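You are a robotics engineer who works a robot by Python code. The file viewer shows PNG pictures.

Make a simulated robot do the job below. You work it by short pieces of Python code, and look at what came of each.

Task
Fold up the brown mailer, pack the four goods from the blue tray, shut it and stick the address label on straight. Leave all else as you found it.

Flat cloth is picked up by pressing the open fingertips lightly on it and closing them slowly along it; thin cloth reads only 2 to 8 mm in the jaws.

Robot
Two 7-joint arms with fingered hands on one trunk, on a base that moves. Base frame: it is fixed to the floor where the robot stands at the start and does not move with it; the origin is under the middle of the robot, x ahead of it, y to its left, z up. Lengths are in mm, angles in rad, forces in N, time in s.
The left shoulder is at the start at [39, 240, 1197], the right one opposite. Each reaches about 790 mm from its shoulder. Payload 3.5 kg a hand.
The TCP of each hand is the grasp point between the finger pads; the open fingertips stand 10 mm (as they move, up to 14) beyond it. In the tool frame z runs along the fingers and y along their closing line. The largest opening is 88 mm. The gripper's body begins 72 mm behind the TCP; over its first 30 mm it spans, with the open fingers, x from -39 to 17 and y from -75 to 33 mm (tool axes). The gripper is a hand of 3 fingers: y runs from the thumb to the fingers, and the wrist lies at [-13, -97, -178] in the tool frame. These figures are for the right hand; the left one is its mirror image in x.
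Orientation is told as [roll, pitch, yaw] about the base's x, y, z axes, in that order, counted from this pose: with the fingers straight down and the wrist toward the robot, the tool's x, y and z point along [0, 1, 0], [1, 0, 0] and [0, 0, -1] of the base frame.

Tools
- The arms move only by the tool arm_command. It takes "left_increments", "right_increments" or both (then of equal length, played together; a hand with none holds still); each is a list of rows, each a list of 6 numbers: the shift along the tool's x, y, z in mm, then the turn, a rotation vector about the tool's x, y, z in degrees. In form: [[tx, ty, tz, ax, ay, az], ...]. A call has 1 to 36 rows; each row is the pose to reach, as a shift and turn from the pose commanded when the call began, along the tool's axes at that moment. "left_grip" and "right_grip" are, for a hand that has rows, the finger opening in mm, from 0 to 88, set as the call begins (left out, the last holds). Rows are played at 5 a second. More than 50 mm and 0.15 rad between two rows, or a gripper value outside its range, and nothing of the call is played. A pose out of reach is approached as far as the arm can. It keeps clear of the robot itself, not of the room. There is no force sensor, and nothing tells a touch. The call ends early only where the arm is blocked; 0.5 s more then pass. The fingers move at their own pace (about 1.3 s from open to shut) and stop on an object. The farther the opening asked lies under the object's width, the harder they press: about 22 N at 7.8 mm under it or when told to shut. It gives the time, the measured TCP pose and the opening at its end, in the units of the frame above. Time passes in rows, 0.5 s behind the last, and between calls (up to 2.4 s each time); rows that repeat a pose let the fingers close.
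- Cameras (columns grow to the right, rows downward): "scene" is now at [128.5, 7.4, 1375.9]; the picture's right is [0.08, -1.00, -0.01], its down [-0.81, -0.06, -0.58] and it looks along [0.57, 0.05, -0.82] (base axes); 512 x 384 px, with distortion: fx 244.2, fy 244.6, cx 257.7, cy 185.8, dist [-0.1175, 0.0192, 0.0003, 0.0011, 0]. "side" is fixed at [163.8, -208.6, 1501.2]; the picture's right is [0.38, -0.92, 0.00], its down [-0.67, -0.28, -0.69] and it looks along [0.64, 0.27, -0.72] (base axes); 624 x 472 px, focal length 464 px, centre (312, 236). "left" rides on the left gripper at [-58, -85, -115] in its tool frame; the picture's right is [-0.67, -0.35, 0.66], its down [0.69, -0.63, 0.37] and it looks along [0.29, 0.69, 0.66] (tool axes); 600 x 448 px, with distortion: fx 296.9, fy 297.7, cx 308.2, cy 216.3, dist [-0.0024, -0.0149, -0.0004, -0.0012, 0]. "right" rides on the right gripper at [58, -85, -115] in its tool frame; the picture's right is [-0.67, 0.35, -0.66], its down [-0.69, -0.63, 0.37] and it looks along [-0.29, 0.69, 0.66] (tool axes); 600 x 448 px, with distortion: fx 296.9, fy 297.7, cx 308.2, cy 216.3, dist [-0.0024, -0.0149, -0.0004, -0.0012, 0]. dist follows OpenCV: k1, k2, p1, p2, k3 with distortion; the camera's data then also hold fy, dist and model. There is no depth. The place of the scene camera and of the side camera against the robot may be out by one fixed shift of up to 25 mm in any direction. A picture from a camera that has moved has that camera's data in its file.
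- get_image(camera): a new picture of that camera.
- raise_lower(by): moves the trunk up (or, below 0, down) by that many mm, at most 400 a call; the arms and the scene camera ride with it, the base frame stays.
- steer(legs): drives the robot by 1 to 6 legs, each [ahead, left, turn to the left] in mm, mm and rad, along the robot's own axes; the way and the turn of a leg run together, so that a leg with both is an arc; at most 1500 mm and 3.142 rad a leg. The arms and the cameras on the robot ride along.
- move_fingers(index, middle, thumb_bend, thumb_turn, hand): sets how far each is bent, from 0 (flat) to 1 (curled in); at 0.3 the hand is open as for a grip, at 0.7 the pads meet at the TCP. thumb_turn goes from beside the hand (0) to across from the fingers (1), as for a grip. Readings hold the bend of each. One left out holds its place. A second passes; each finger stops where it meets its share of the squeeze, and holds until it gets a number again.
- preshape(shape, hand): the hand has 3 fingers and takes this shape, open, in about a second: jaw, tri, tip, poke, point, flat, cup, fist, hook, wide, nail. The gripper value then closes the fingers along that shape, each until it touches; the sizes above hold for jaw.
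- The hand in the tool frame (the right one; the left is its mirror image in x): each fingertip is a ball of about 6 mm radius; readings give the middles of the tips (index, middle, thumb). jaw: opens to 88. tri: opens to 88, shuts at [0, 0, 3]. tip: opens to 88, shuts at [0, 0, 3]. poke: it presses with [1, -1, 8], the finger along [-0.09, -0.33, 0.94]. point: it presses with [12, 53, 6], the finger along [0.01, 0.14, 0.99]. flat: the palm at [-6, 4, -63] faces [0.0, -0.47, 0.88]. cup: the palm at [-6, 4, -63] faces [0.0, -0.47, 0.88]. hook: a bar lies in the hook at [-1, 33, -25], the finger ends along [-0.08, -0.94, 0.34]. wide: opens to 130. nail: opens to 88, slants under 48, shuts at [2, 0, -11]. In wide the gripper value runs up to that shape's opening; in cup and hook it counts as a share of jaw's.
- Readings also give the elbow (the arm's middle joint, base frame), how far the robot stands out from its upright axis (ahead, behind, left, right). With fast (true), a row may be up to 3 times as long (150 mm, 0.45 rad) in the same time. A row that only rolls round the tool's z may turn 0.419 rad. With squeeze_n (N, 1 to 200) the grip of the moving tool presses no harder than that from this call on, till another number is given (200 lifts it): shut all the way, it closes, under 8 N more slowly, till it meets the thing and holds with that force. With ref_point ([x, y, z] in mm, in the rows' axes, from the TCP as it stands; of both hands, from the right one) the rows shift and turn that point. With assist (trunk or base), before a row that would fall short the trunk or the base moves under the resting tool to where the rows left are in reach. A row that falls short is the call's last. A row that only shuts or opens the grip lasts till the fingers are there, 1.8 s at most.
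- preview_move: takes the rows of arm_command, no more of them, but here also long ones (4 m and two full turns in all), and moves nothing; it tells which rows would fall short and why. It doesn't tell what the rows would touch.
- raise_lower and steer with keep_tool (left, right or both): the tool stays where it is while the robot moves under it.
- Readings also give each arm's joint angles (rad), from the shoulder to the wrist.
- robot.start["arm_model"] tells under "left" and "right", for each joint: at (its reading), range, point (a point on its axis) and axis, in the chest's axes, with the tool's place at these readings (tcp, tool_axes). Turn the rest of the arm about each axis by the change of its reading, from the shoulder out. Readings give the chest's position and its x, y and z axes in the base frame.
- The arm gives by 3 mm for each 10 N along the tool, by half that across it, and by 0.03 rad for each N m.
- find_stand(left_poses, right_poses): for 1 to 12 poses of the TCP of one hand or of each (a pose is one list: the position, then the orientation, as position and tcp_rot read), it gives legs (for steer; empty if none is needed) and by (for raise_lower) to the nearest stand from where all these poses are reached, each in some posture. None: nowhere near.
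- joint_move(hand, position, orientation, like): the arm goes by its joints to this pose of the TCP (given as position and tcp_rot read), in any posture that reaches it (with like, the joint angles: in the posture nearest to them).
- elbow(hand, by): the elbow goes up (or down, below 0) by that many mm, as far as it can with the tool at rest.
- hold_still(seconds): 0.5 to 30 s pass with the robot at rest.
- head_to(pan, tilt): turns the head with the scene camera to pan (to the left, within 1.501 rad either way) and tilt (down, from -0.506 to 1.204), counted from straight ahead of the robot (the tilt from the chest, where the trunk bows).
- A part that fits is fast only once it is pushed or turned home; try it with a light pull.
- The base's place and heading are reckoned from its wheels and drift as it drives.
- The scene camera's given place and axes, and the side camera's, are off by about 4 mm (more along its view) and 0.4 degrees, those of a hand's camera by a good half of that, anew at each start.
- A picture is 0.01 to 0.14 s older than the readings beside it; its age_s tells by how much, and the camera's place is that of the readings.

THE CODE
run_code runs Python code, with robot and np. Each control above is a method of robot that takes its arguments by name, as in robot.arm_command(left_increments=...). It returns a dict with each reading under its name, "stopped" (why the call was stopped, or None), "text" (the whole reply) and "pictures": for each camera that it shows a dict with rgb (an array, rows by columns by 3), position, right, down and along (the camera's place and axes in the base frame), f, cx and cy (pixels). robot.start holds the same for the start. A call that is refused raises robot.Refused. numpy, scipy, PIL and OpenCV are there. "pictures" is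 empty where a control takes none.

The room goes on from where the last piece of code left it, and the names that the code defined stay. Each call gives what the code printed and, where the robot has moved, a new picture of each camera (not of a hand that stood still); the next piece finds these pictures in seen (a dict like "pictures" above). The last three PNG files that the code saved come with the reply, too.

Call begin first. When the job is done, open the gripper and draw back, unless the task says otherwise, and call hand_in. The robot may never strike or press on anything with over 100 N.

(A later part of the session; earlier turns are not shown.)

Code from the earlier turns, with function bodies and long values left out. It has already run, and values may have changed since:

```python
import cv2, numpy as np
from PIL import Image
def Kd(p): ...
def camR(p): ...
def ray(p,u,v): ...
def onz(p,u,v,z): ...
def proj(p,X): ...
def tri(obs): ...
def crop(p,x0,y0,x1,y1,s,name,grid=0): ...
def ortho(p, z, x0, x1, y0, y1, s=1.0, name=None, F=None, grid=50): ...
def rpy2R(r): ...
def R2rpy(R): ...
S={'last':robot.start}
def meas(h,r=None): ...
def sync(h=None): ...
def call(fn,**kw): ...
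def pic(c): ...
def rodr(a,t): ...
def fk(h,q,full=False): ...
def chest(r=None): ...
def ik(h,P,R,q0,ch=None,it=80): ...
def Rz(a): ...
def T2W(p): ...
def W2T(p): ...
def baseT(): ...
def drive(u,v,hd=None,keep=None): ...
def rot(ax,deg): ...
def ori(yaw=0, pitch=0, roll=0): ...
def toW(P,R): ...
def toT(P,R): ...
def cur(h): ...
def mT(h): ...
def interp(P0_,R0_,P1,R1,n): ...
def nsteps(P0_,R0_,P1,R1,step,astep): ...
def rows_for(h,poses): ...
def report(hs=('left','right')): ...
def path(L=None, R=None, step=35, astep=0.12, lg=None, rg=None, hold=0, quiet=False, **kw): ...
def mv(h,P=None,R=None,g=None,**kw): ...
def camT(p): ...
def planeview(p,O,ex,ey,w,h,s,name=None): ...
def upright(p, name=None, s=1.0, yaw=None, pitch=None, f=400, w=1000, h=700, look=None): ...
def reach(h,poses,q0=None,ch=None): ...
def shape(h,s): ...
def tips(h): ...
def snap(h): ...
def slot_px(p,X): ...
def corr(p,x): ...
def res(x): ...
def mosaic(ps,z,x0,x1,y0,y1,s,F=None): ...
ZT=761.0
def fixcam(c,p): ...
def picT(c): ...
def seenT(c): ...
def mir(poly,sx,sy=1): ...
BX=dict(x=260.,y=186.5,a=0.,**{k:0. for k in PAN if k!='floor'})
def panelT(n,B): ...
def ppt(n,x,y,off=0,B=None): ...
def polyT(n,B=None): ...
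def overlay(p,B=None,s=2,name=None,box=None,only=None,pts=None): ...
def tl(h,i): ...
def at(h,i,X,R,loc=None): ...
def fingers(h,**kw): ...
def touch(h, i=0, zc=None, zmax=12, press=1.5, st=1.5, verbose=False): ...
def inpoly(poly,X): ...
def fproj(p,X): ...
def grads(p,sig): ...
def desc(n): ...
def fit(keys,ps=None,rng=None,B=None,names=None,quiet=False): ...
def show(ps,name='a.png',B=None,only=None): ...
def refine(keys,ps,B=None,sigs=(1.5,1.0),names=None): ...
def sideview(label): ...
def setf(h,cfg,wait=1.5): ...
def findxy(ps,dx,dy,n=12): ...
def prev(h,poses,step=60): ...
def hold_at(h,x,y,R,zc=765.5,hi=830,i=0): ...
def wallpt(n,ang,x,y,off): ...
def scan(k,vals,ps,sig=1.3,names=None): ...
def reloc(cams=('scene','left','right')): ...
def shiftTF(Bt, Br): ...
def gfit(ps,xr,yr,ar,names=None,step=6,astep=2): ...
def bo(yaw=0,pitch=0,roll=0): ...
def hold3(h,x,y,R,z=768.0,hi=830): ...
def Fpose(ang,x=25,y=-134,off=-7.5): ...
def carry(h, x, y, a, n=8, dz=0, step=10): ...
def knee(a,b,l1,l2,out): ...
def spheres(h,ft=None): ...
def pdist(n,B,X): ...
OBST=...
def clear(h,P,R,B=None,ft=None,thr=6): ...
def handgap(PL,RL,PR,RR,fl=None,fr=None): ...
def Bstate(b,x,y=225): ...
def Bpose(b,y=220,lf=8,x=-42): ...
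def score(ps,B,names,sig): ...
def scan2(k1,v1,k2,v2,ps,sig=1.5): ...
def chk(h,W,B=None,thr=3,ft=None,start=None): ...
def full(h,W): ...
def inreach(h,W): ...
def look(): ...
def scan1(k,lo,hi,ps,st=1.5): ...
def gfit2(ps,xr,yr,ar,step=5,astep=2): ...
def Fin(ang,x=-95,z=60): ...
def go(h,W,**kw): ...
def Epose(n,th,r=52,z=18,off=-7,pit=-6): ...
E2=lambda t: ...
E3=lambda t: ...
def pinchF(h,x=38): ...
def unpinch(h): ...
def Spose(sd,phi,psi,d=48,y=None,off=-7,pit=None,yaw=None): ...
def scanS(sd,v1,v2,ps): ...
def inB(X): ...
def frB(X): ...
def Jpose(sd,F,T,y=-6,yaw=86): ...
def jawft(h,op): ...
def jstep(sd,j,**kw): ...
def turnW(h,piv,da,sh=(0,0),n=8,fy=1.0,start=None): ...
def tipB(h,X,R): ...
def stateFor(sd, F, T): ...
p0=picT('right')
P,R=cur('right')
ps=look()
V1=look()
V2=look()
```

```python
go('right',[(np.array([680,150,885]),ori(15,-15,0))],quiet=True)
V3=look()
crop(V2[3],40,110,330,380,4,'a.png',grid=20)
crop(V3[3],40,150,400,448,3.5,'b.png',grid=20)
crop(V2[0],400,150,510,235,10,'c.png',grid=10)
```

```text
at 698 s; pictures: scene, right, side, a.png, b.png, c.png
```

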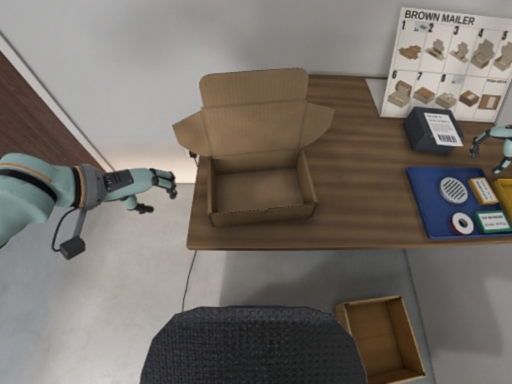

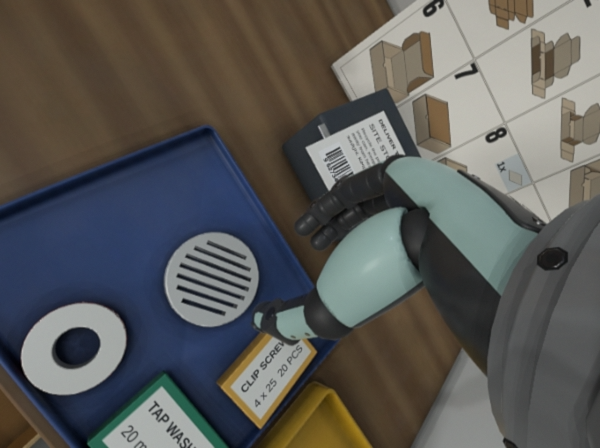

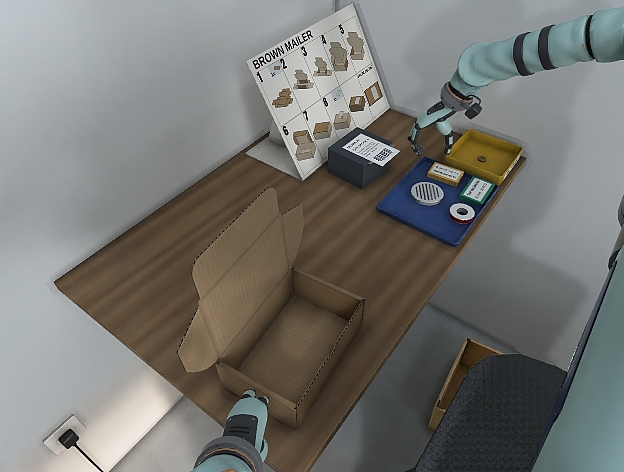

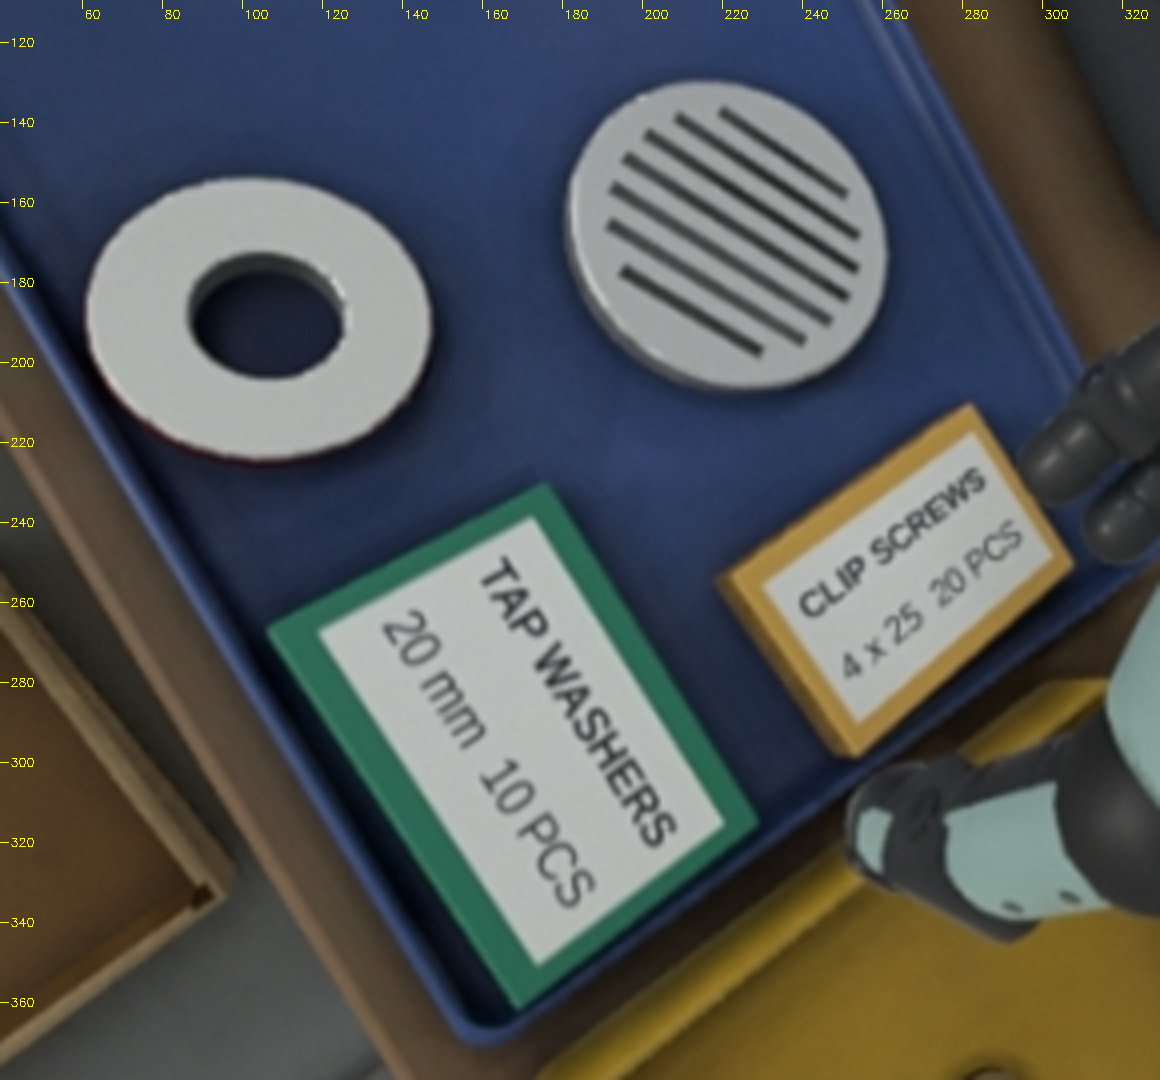

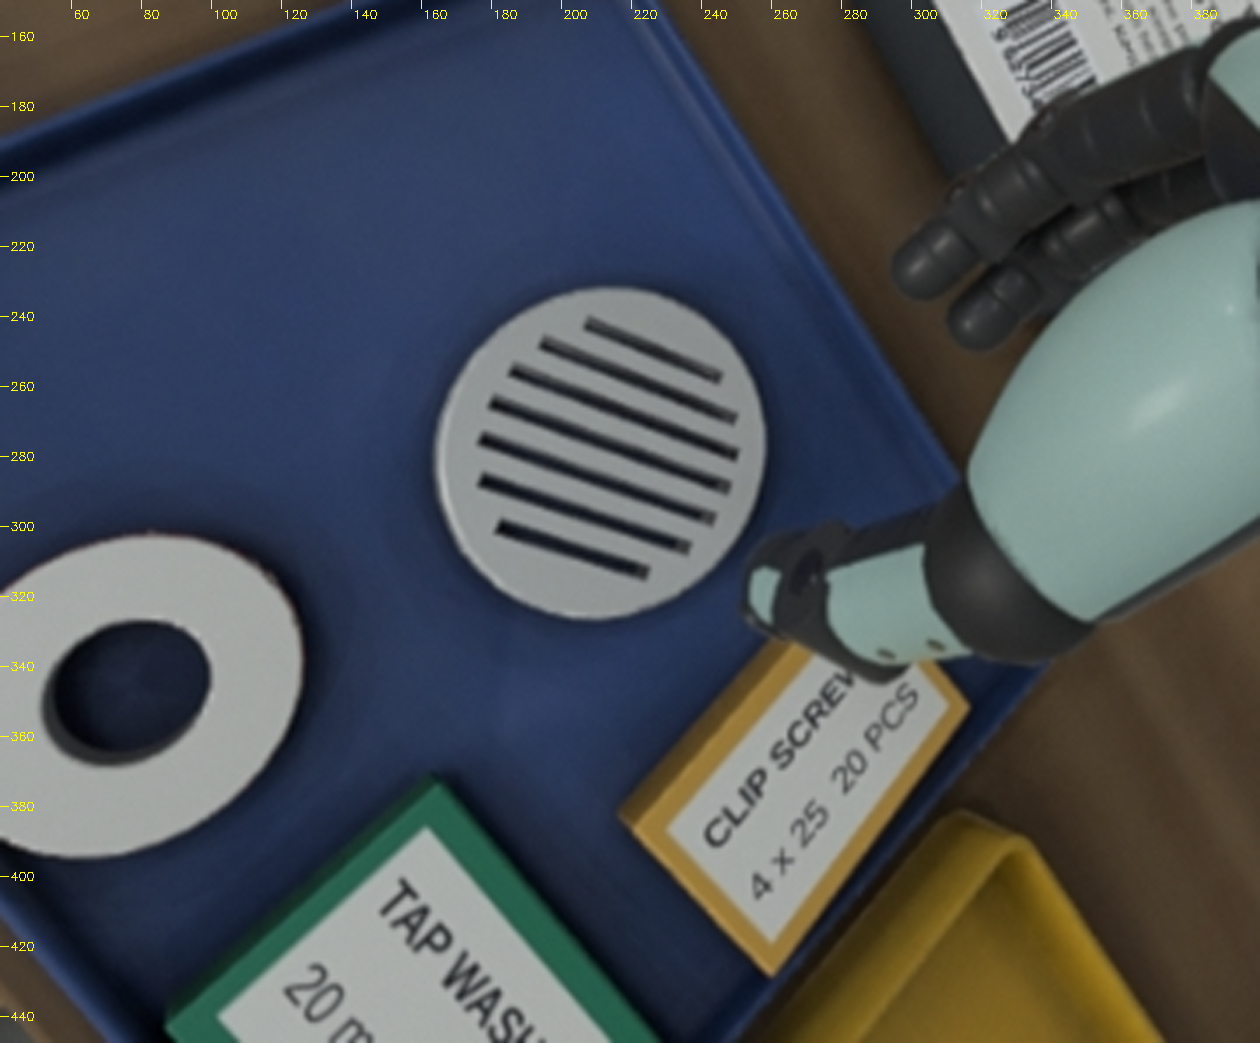

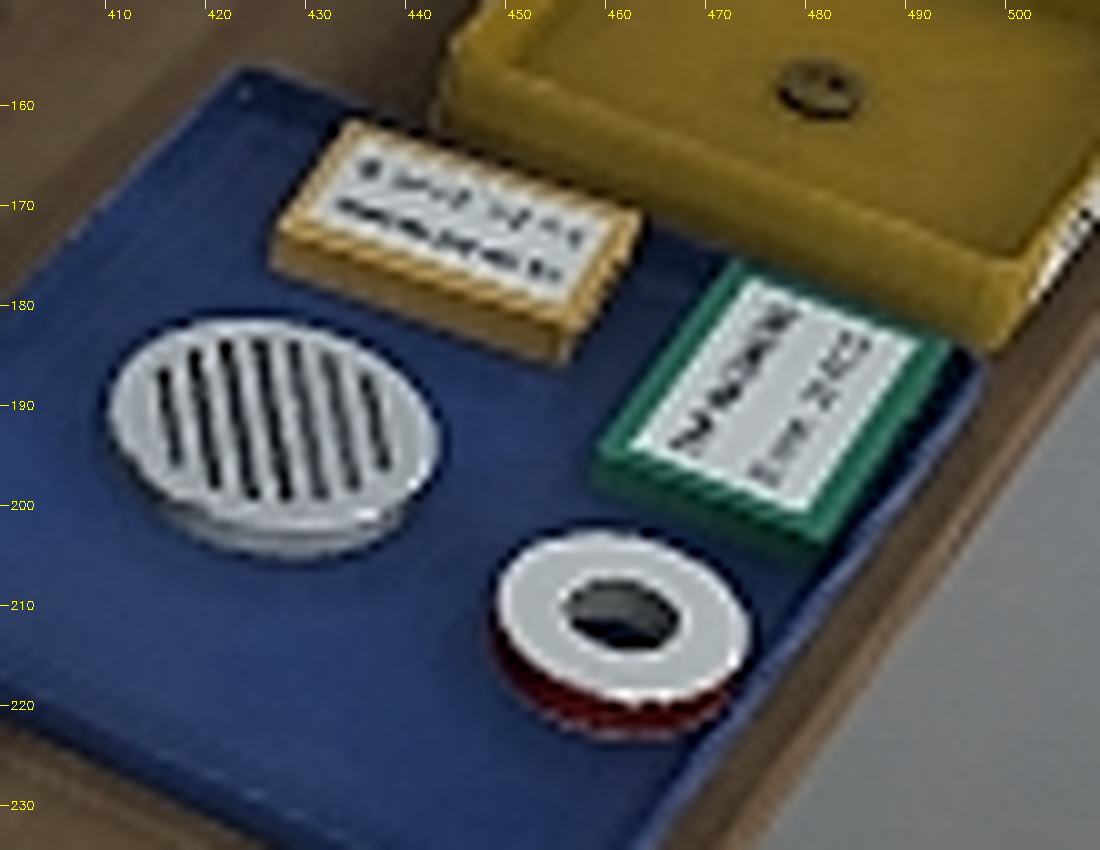

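```python
A=lambda x,y:(V2[3],40+x/4-.5,110+y/4-.5)
Bv=lambda x,y:(V3[3],40+x/3.5-.5,150+y/3.5-.5)
C=lambda x,y:(V2[0],400+x/10-.5,150+y/10-.5)
for nm,o in {'green label BL':[A(533,517),Bv(428,826),C(628,447)],'green label FL':[A(318,631),Bv(216,1016),C(806,511)],
 'yel label FL':[A(761,586),Bv(666,830),C(560,297)],'yel label FR':[A(858,724),Bv(768,932),C(612,224)],'yel label BR':[A(1053,558),Bv(950,705),C(364,143)],
 'grille mid':[A(731,237),Bv(603,452),C(273,420)],'tape mid':[A(266,317),Bv(128,693),C(621,615)]}.items():
    print(nm,tri(o),tri(o[:2]))
for nm,o in {'tray BL':[(V2[3],229,49),(V3[3],213,127),(V1[3],279,226),(V2[0],376.5,208)],'tray FR':[A(478,1040),C(985,368)]}.items(): print(nm,tri(o))
```

```text
green label BL (array([713.2,  67. , 774.8]), [0.7, 0.7, 0.4]) (array([712.9,  66.9, 777.8]), [0.2, 0.2])
green label FL (array([714.4,  24.9, 776.2]), [0.6, 0.1, 0.5]) (array([714.3,  25.2, 777.4]), [0.3, 0.3])
yel label FL (array([748.1, 100.4, 779.5]), [0.3, 0.7, 0.9]) (array([748.2,  99.9, 779.4]), [0.3, 0.3])
yel label FR (array([786.2, 104.7, 775.7]), [0.9, 1.1, 0.5]) (array([786.9, 105.4, 773.4]), [0.9, 0.9])
yel label BR (array([780.5, 169.3, 776.4]), [1.4, 0.4, 1.7]) (array([780. , 169.3, 778.4]), [0.5, 0.5])
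grille mid (array([674.2, 136.6, 772.8]), [0.3, 1.6, 1.6]) (array([674.3, 135.3, 774.1]), [0.8, 0.8])
tape mid (array([657.8,  43.8, 775.6]), [0.5, 0.7, 0.3]) (array([658.2,  43.8, 778.6]), [0.0, 0.0])
tray BL (array([561.3, 209.2, 768.9]), [2.1, 2.6, 0.4, 3.6])
tray FR (array([796.2,  12.9, 769.6]), [0.9, 0.9])
at 698 s; pictures: none, as the robot has not moved
```

```python
a=ortho(V2[3],777,600,850,-10,220,s=4.5,grid=20,name='a.png')
b=ortho(V3[3],777,600,850,-10,220,s=4.5,grid=20,name='b.png')
# side faces for the heights
for nm,top,bot in [('green',C(821,541),C(815,568)),('yellow',C(565,331),C(560,366)),('tape',C(640,706),C(632,742)),('grille',C(300,533),C(296,560))]:
    X=onz(*top,777); o,r=ray(*bot); t=np.dot(X[:2]-o[:2],r[:2])/np.dot(r[:2],r[:2]); print(nm,X,(o+t*r))
```

```text
green [705.8  17.3 777. ] [705.9  16.6 769. ]
yellow [740.3  95.8 777. ] [740.6  94.7 766.5]
tape [631.   27.8 777. ] [631.2  27.1 766.2]
grille [637.7 113.5 777. ] [637.9 113.  768.8]
at 698 s; pictures: a.png, b.png
```

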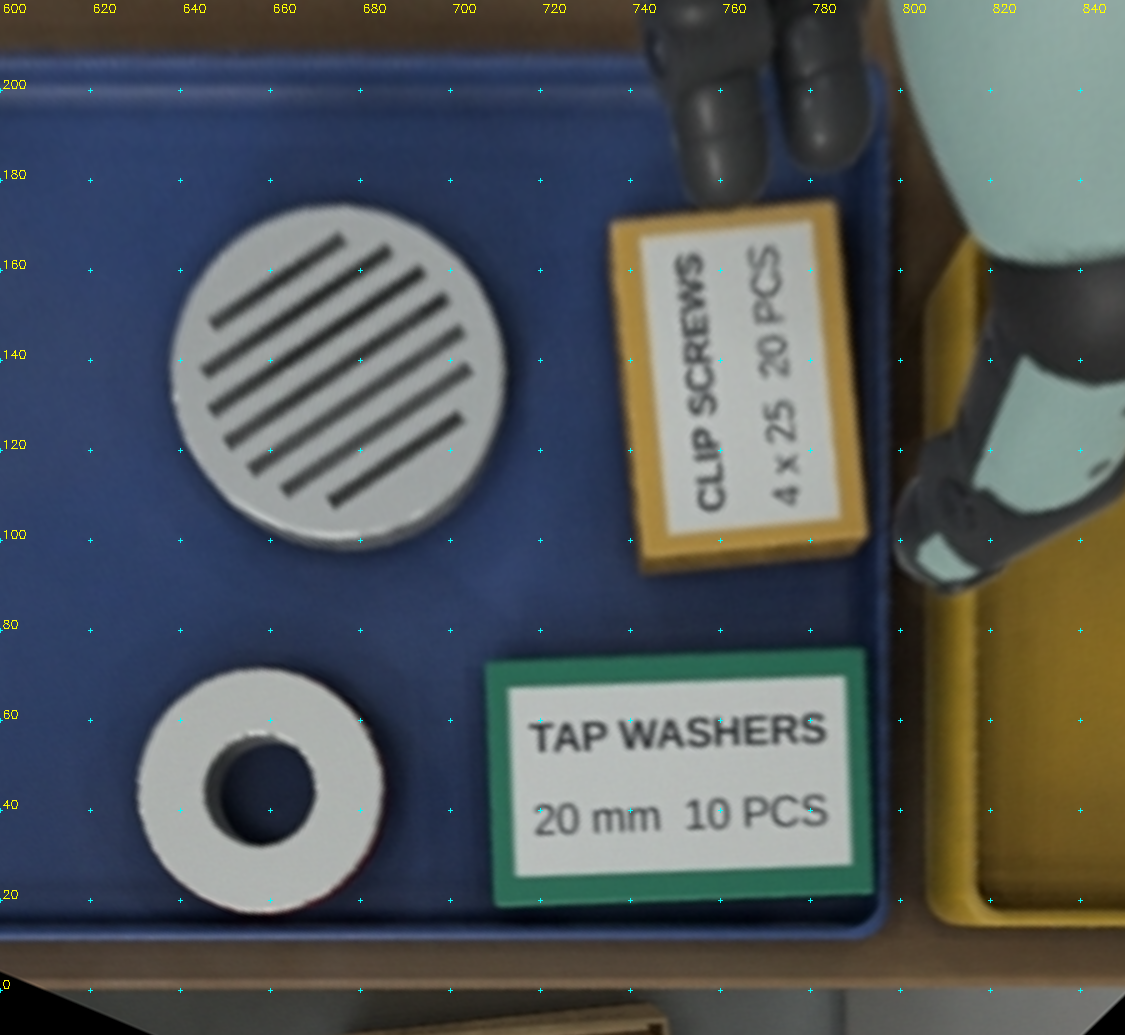

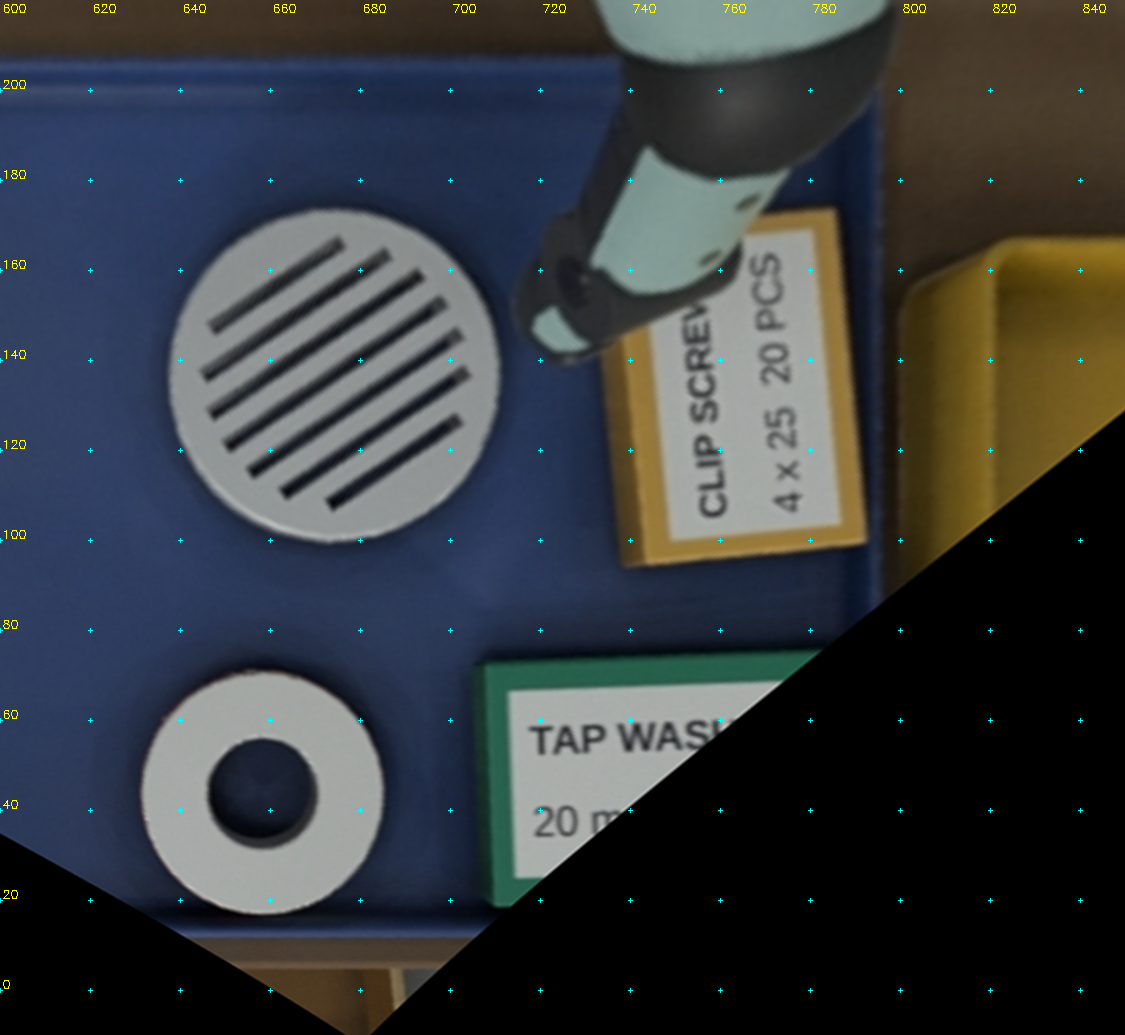

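```python
OBST['tray']=([561,12,761],[797,208,764]); OBST['ytray']=([804,14,761],[985,170,800])
G={'grille':(674.5,136.5,20,75),'yellow':(764,135.5,5,75),'tape':(658,44,72,54.5),'green':(751,47.3,2,54.5)}
for k,(u,v,yw,w) in G.items(): print(k,inreach('right',[(np.array([u,v,830.]),ori(yw,0,0)),(np.array([u,v,775.]),ori(yw,0,0))]))
u,v,yw,w=G['grille']
mv('right',g=88,hold=2,quiet=True)
go('right',[(np.array([u,v,850.]),ori(yw,0,0)),(np.array([u,v,795.]),ori(yw,0,0))],hold=4)
ps=look()
def tipmark(p,h,z,name=None,box=None,s=2):
    T=tips(h).copy(); T2=T.copy(); T2[:,2]=z
    return overlay(p,s=s,only=[],pts=np.vstack([T,T2]),name=name,box=box)
def plan(p,h,z,c,r=80,s=5,name='a.png'):
    im=ortho(p,z,int(c[0]-r),int(c[0]+r),int(c[1]-r),int(c[1]+r),s=s,grid=20)
    for t in tips(h): cv2.circle(im,(int((t[0]-int(c[0]-r))*s),int((int(c[1]+r)-t[1])*s)),int(6*s),(255,0,0),1)
    if name: Image.fromarray(im).save(name)
    return im
_=plan(ps[3],'right',773.5,(u,v))
```

```text
grille True
yellow True
tape True
green True
R tcp [674.1 133.3 795. ] err [-0.4 -3.2  0. ] aerr 0.3 grip 85.1 tips [[652.9, 177.9, 793.0], [666.0, 183.7, 791.6], [691.0, 87.2, 794.0]]
at 702 s; pictures: scene, right, side, a.png
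```

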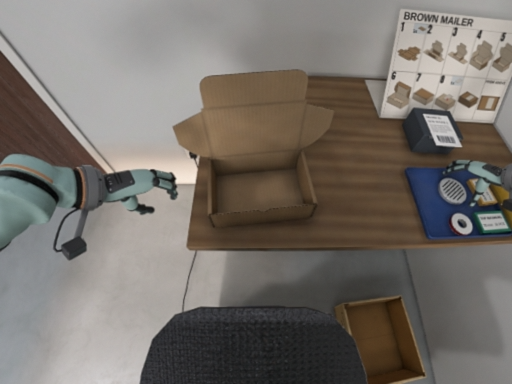

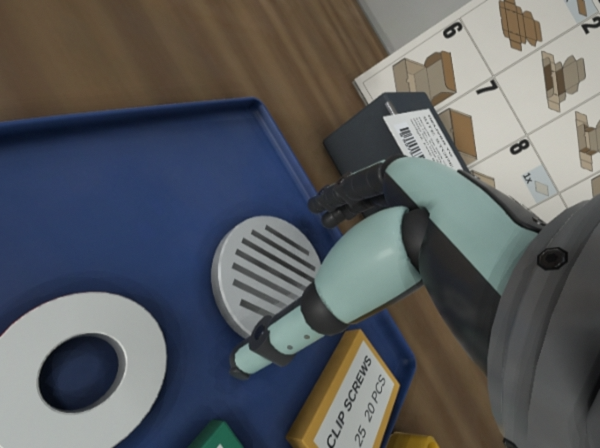

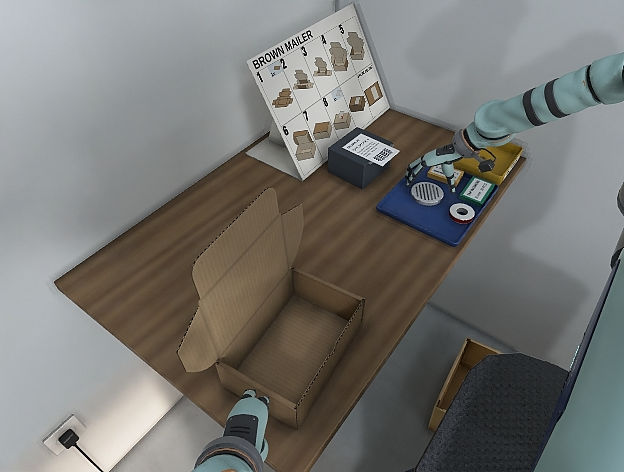

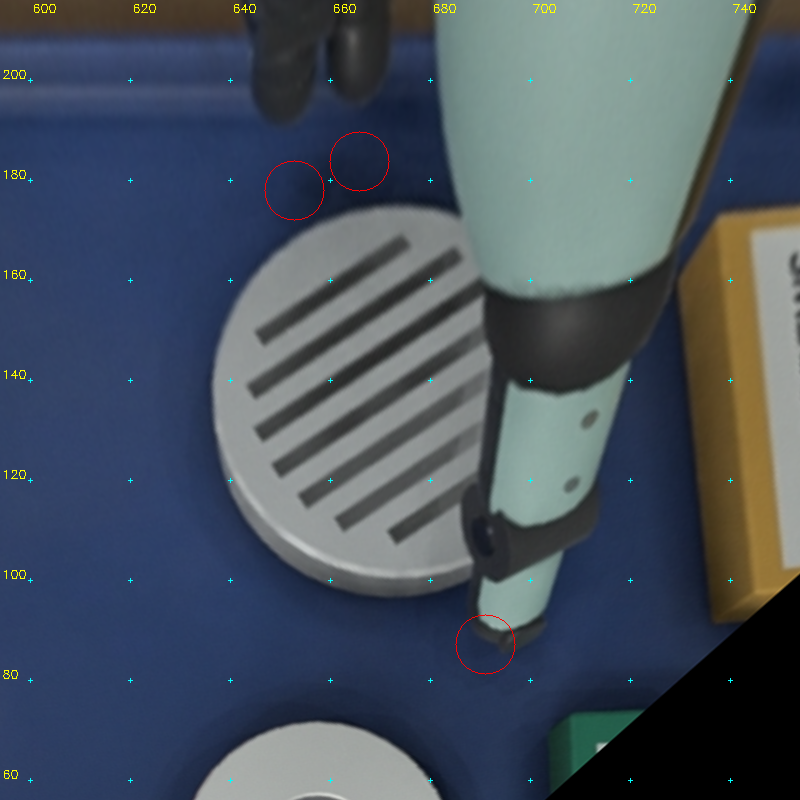

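```python
path(R=[(np.array([u,v+2,773.5]),ori(yw,0,0))],step=5,hold=2)
mv('right',g=55,hold=7,squeeze_n=14)
print(S['last']['right_fingertips'])
P,R=cur('right'); path(R=[(P+[0,0,30],R)],step=6,hold=2)
ps=look()
```

```text
R tcp [673.9 135.7 774.5] err [-0.6 -2.8  1. ] aerr 0.2 grip 85.1 tips [[652.8, 180.4, 772.5], [665.8, 186.1, 771.1], [690.9, 89.6, 773.6]]
R tcp [673.7 136.  774.7] err [-0.8 -2.5  1.2] aerr 0.3 grip 66.5 tips [[656.1, 169.2, 771.7], [670.2, 175.0, 771.4], [688.0, 95.7, 773.6]]
[[5.3, 37.3, 3.1], [-9.9, 37.9, 3.3], [0.3, -42.7, 1.0]]
R tcp [673.4 136.8 803.8] err [-1.1 -1.7  0.3] aerr 0.2 grip 66.5 tips [[655.8, 170.1, 800.8], [668.4, 175.8, 800.2], [687.6, 96.5, 802.8]]
at 707 s; pictures: scene, right, side
```

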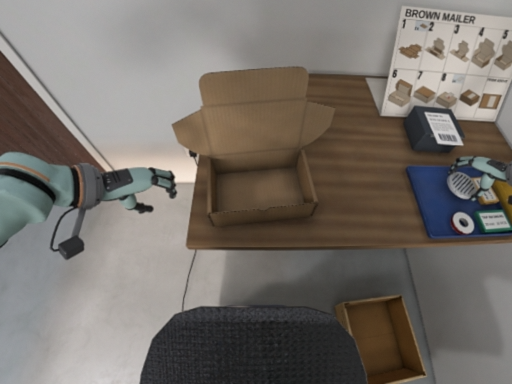

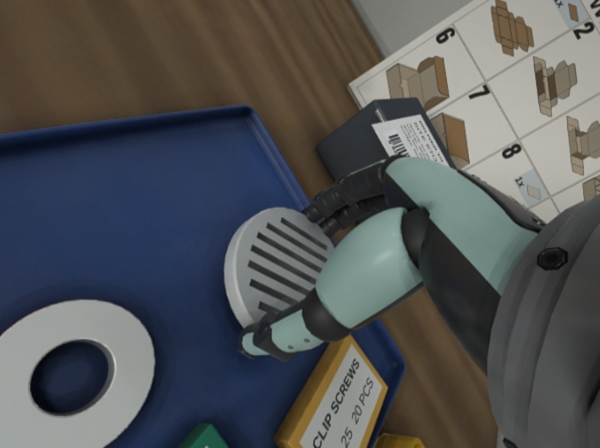

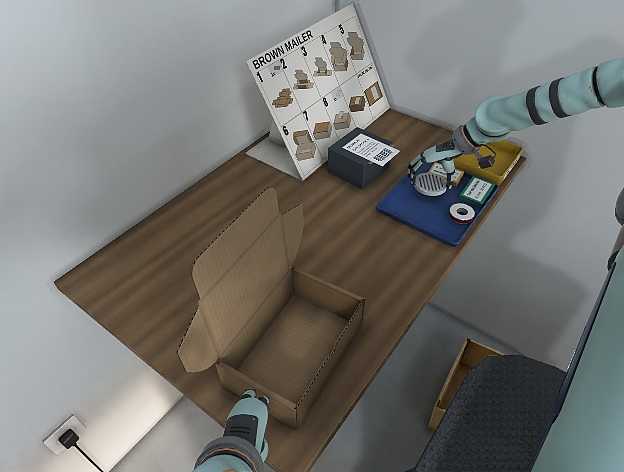

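```python
P,R=mT('right')
th=np.linspace(0,2*np.pi,40)
pts=np.vstack([np.c_[37.5*np.cos(th),37.5*np.sin(th)-2,np.full(40,z)]@R.T+P for z in (0.5,10)])
a=overlay(ps[3],s=4,only=[],pts=pts,box=(200,180,380,380))
b=overlay(ps[0],s=12,only=[],pts=pts,box=(400,147,466,214))
Image.fromarray(np.hstack([a,b[:800]])).save('a.png')
```

```text
at 707 s; pictures: a.png
```

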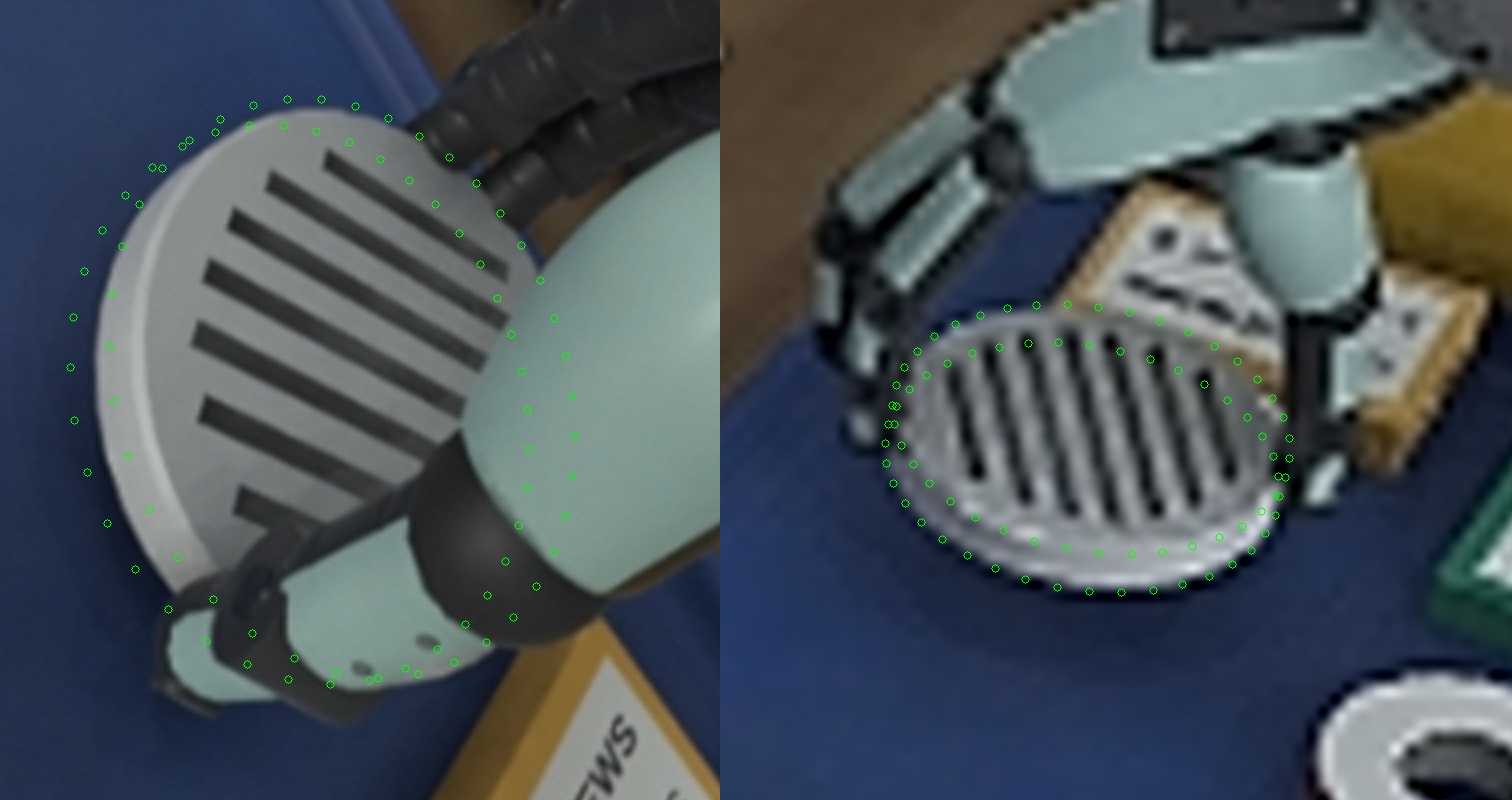

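```python
def place(x,y,yawr,zt,op,over=868):
    P,R=cur('right'); R1=bo(yawr,0,0); a=frB([x,y,0]); b=frB([190,-15,0]); c=frB([x,-5,0])
    go('right',[(np.array([P[0]-20,P[1],825.]),R),(np.array([b[0]+60,b[1],over]),R1),(np.array([c[0],c[1],over]),R1),(np.array([a[0],a[1],zt+15]),R1)],step=25)
    ps=look(); print(clear('right',np.array([a[0],a[1],zt]),R1,ft=jawft('right',op),thr=5))
    return ps
ps=place(48,4,25,773,84)
```

```text
R tcp [208.7 137.5 788.6] err [-1.7 -1.1  0.6] aerr 0.4 grip 66.5 tips [[184.4, 166.3, 785.5], [196.2, 174.6, 784.8], [231.1, 101.2, 787.6]]
{'idxtip/floor': 1, 'midtip/floor': 1, 'thtip/floor': 2, 'idxtip/table': 3, 'midtip/table': 3, 'thtip/table': 4}
at 713 s; pictures: scene, right, side
```

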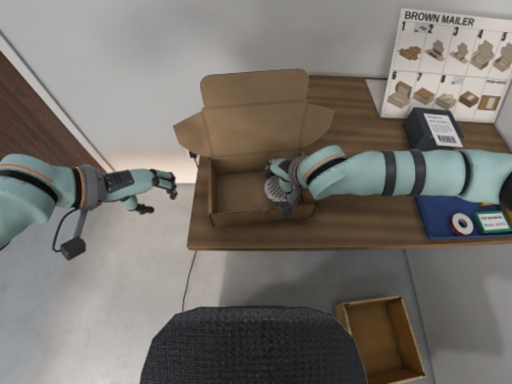

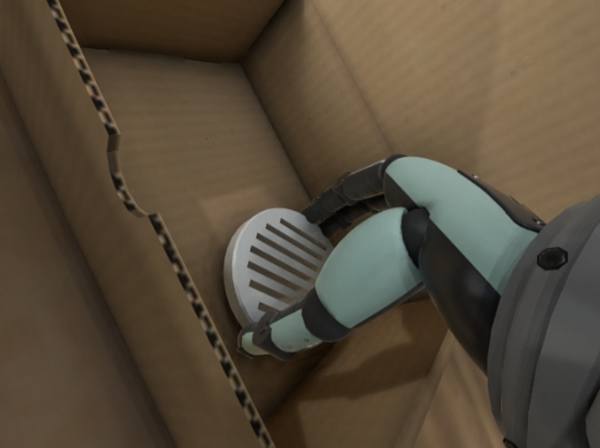

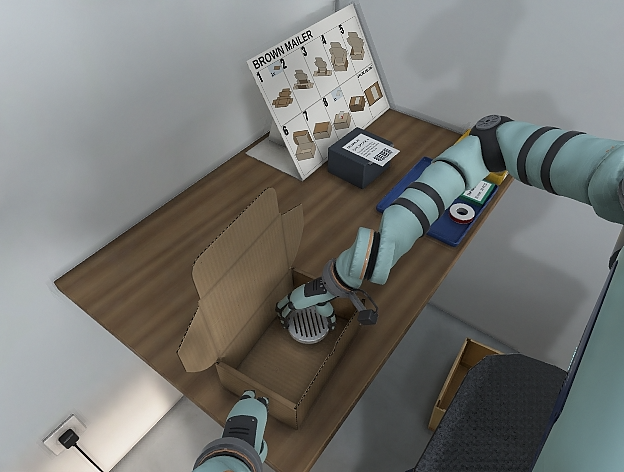

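```python
def drop(zt,op,over=868):
    P,R=cur('right'); path(R=[(np.array([P[0],P[1],zt]),R)],step=4)
    mv('right',g=op,hold=5,quiet=True)
    path(R=[(np.array([P[0],P[1],zt+20]),R)],step=8,quiet=True)
    c=frB([inB(P)[0],-8,0]); go('right',[(np.array([c[0],c[1],over]),R)],quiet=True)
def hover(k,dz=0,op=88,du=0,dv=0):
    u,v,yw,w=G[k]; P,R=cur('right'); b=frB([230,-15,0])
    mv('right',g=op,quiet=True)
    W=[(np.array([b[0],b[1],870.]),R)] if P[0]<400 else []
    go('right',W+[(np.array([u+du,v+dv,850.]),ori(yw,0,0)),(np.array([u+du,v+dv,795.+dz]),ori(yw,0,0))],hold=3)
    ps=look(); plan(ps[3],'right',776.5,(u,v)); return ps
drop(773,84)
ps=hover('yellow',dv=2)
```

```text
R tcp [208.7 136.6 774.2] err [-1.7 -2.   1.2] aerr 0.4 grip 66.5 tips [[184.4, 165.4, 771.1], [196.2, 173.6, 770.4], [231.2, 100.3, 773.2]]
R tcp [761.5 135.7 796. ] err [-2.5 -1.8  1. ] aerr 0.0 grip 83.3 tips [[753.1, 184.6, 794.7], [766.3, 186.1, 792.2], [766.0, 85.7, 794.3]]
at 725 s; pictures: scene, right, side, a.png
```

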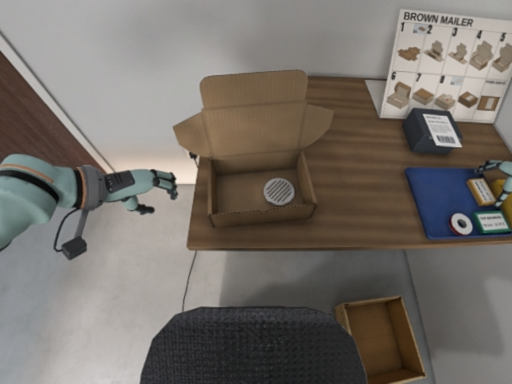

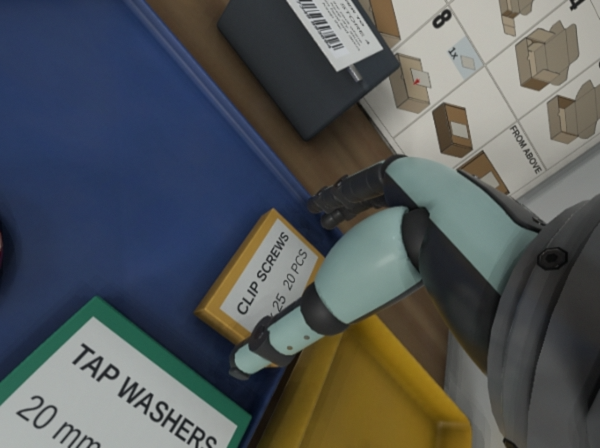

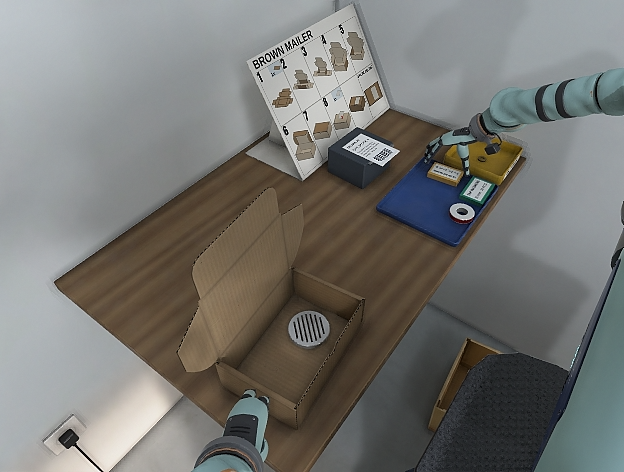

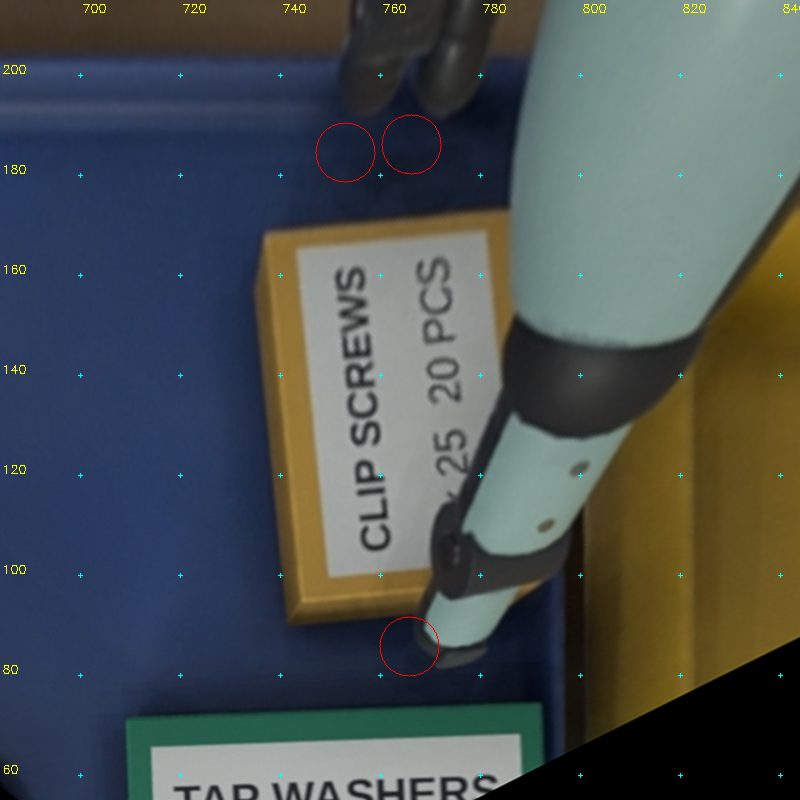

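```python
def grab(du,dv,z,g,sq=14):
    P,R=cur('right'); path(R=[(np.array([P[0]+du,P[1]+dv,z]),R)],step=5,hold=2)
    mv('right',g=g,hold=7,squeeze_n=sq)
    P,R=cur('right'); path(R=[(P+[0,0,30],R)],step=6,hold=2)
    return look()
ps=grab(2,-1,773.5,55)
```

```text
R tcp [763.8 135.8 773.8] err [-2.2 -0.7  0.3] aerr 0.2 grip 83.3 tips [[755.4, 184.6, 772.6], [768.6, 186.1, 770.1], [768.2, 85.8, 772.0]]
R tcp [763.6 135.9 774. ] err [-2.4 -0.6  0.5] aerr 0.2 grip 72.1 tips [[754.8, 178.1, 770.3], [768.5, 179.2, 771.6], [767.3, 95.6, 770.0]]
R tcp [763.8 135.8 803.3] err [-2.2 -0.7 -0.2] aerr 0.1 grip 72.1 tips [[754.9, 178.1, 799.0], [768.6, 179.2, 800.8], [767.4, 95.5, 799.4]]
at 730 s; pictures: scene, right, side
```

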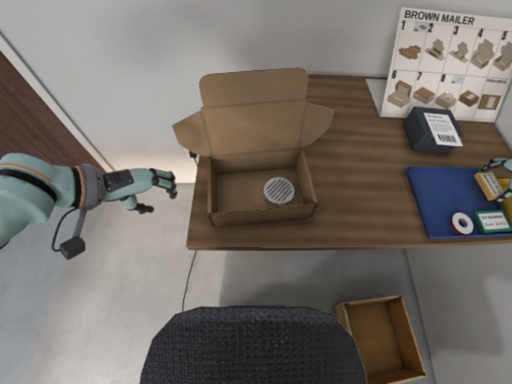

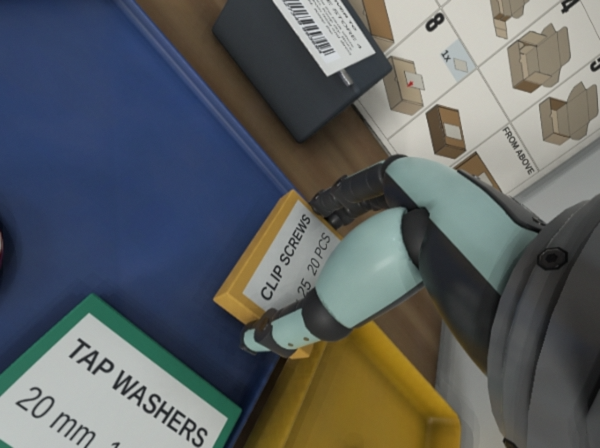

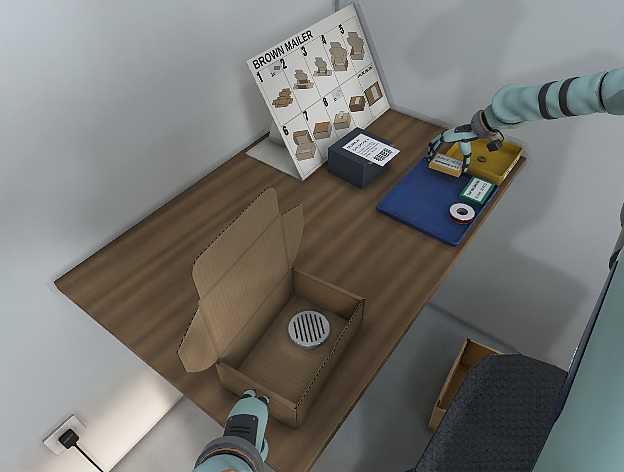

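```python
ps=place(-45,4,5,773,84)
```

```text
R tcp [115.2 123.9 788.4] err [-2.9 -3.9  0.4] aerr 0.2 grip 72.3 tips [[101.7, 164.5, 783.8], [114.9, 167.5, 786.0], [123.4, 84.3, 784.4]]
{'idxtip/floor': 1, 'midtip/floor': 1, 'thtip/floor': 2, 'idxtip/table': 3, 'midtip/table': 3, 'thtip/table': 4}
at 737 s; pictures: scene, right, side
```

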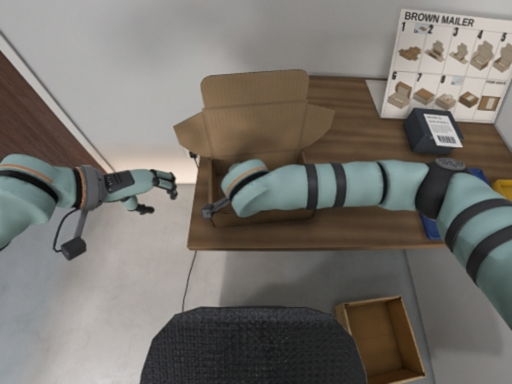

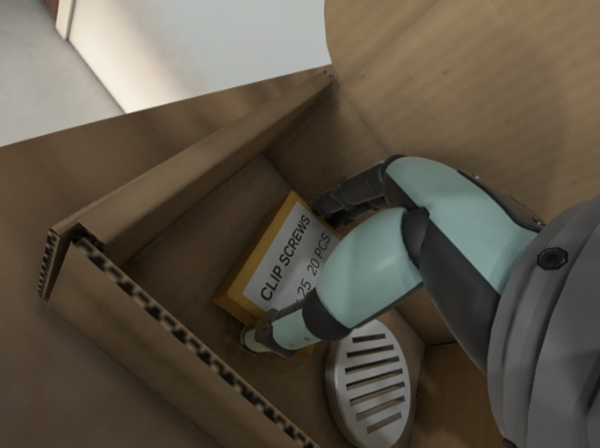

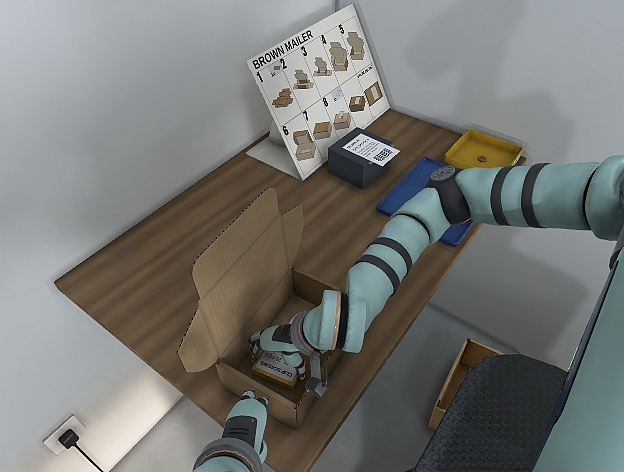

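```python
print('elbow',W2T(S['last']['right_elbow']))
P,R=cur('right'); path(R=[(P+[0,4,0],R)],quiet=True)
drop(772.5,85)
ps=hover('tape',op=68,dv=1,du=1)
print('elbow',W2T(S['last']['right_elbow']))
```

```text
elbow [434.2  11.4 993.7]
R tcp [116.5 128.9 773.7] err [-1.5 -2.8  1.2] aerr 0.2 grip 72.3 tips [[103.0, 169.6, 769.1], [116.3, 172.6, 771.3], [124.8, 89.4, 769.7]]
R tcp [658.1  43.8 794.6] err [-0.9 -1.2 -0.4] aerr 0.3 grip 69.1 tips [[619.1, 51.3, 790.4], [623.0, 65.2, 792.8], [696.3, 31.1, 790.9]]
elbow [ 692.1 -229.  1097.7]
at 749 s; pictures: scene, right, side, a.png
```

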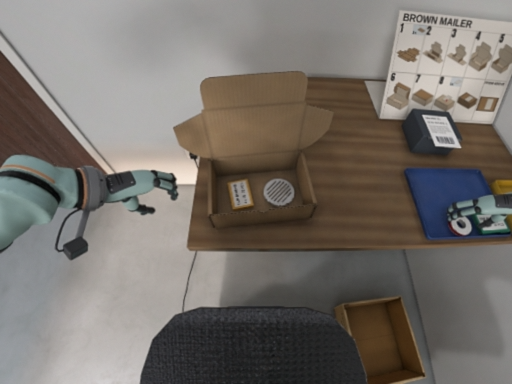

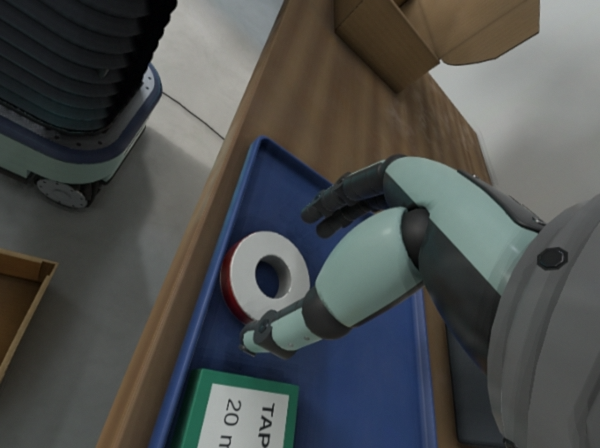

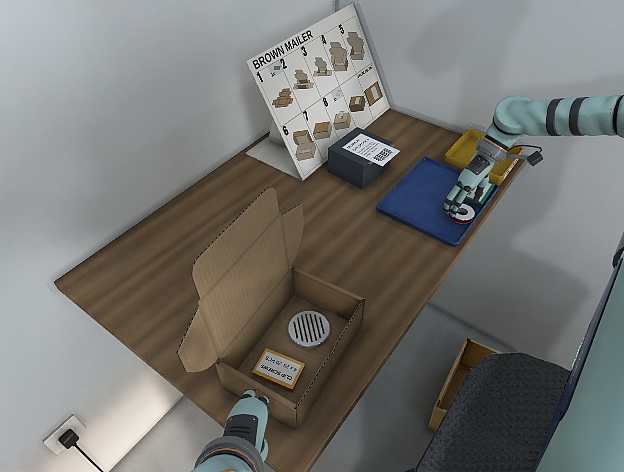

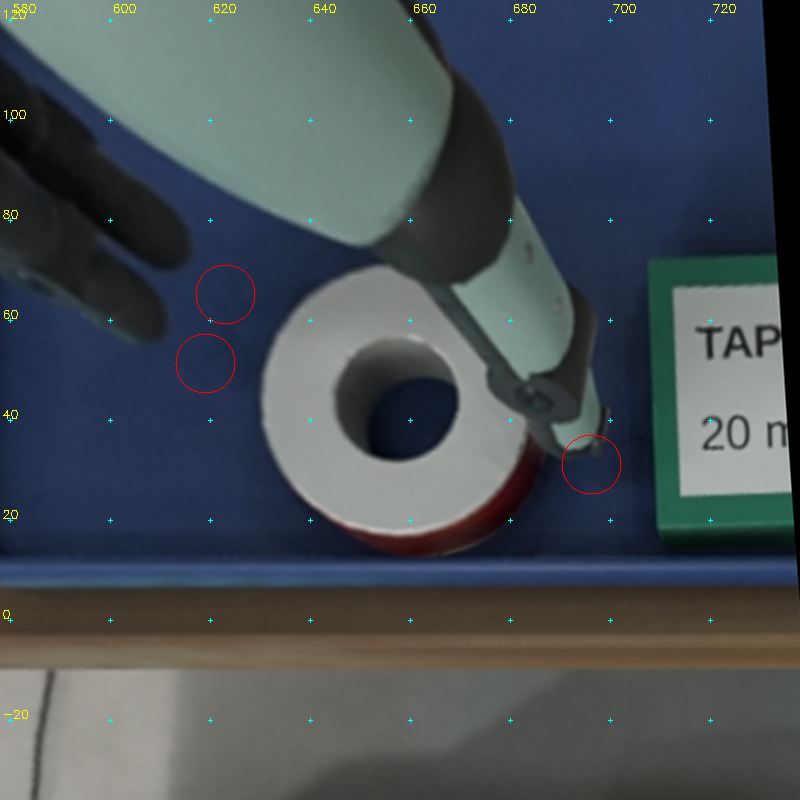

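```python
ps=grab(0,0,775,35)
p1=ps[3]
if S['last']['right_grip_width']>44:
    ps=place(48,4,25,783,68)
Image.fromarray(p1['rgb']).save('a.png')
```

```text
R tcp [657.4  43.3 776.4] err [-1.6 -1.7  1.4] aerr 0.3 grip 69.1 tips [[618.4, 50.8, 772.2], [622.3, 64.7, 774.6], [695.6, 30.6, 772.7]]
R tcp [657.5  43.3 776.4] err [-1.5 -1.7  1.4] aerr 0.3 grip 43.3 tips [[630.9, 47.5, 773.0], [634.1, 59.9, 773.9], [686.0, 34.8, 774.3]]
R tcp [657.4  42.8 805.1] err [-1.6 -2.2  0.1] aerr 0.4 grip 43.3 tips [[630.8, 47.0, 801.7], [634.0, 59.4, 802.7], [685.9, 34.2, 803.0]]
at 754 s; pictures: scene, right, side, a.png
```

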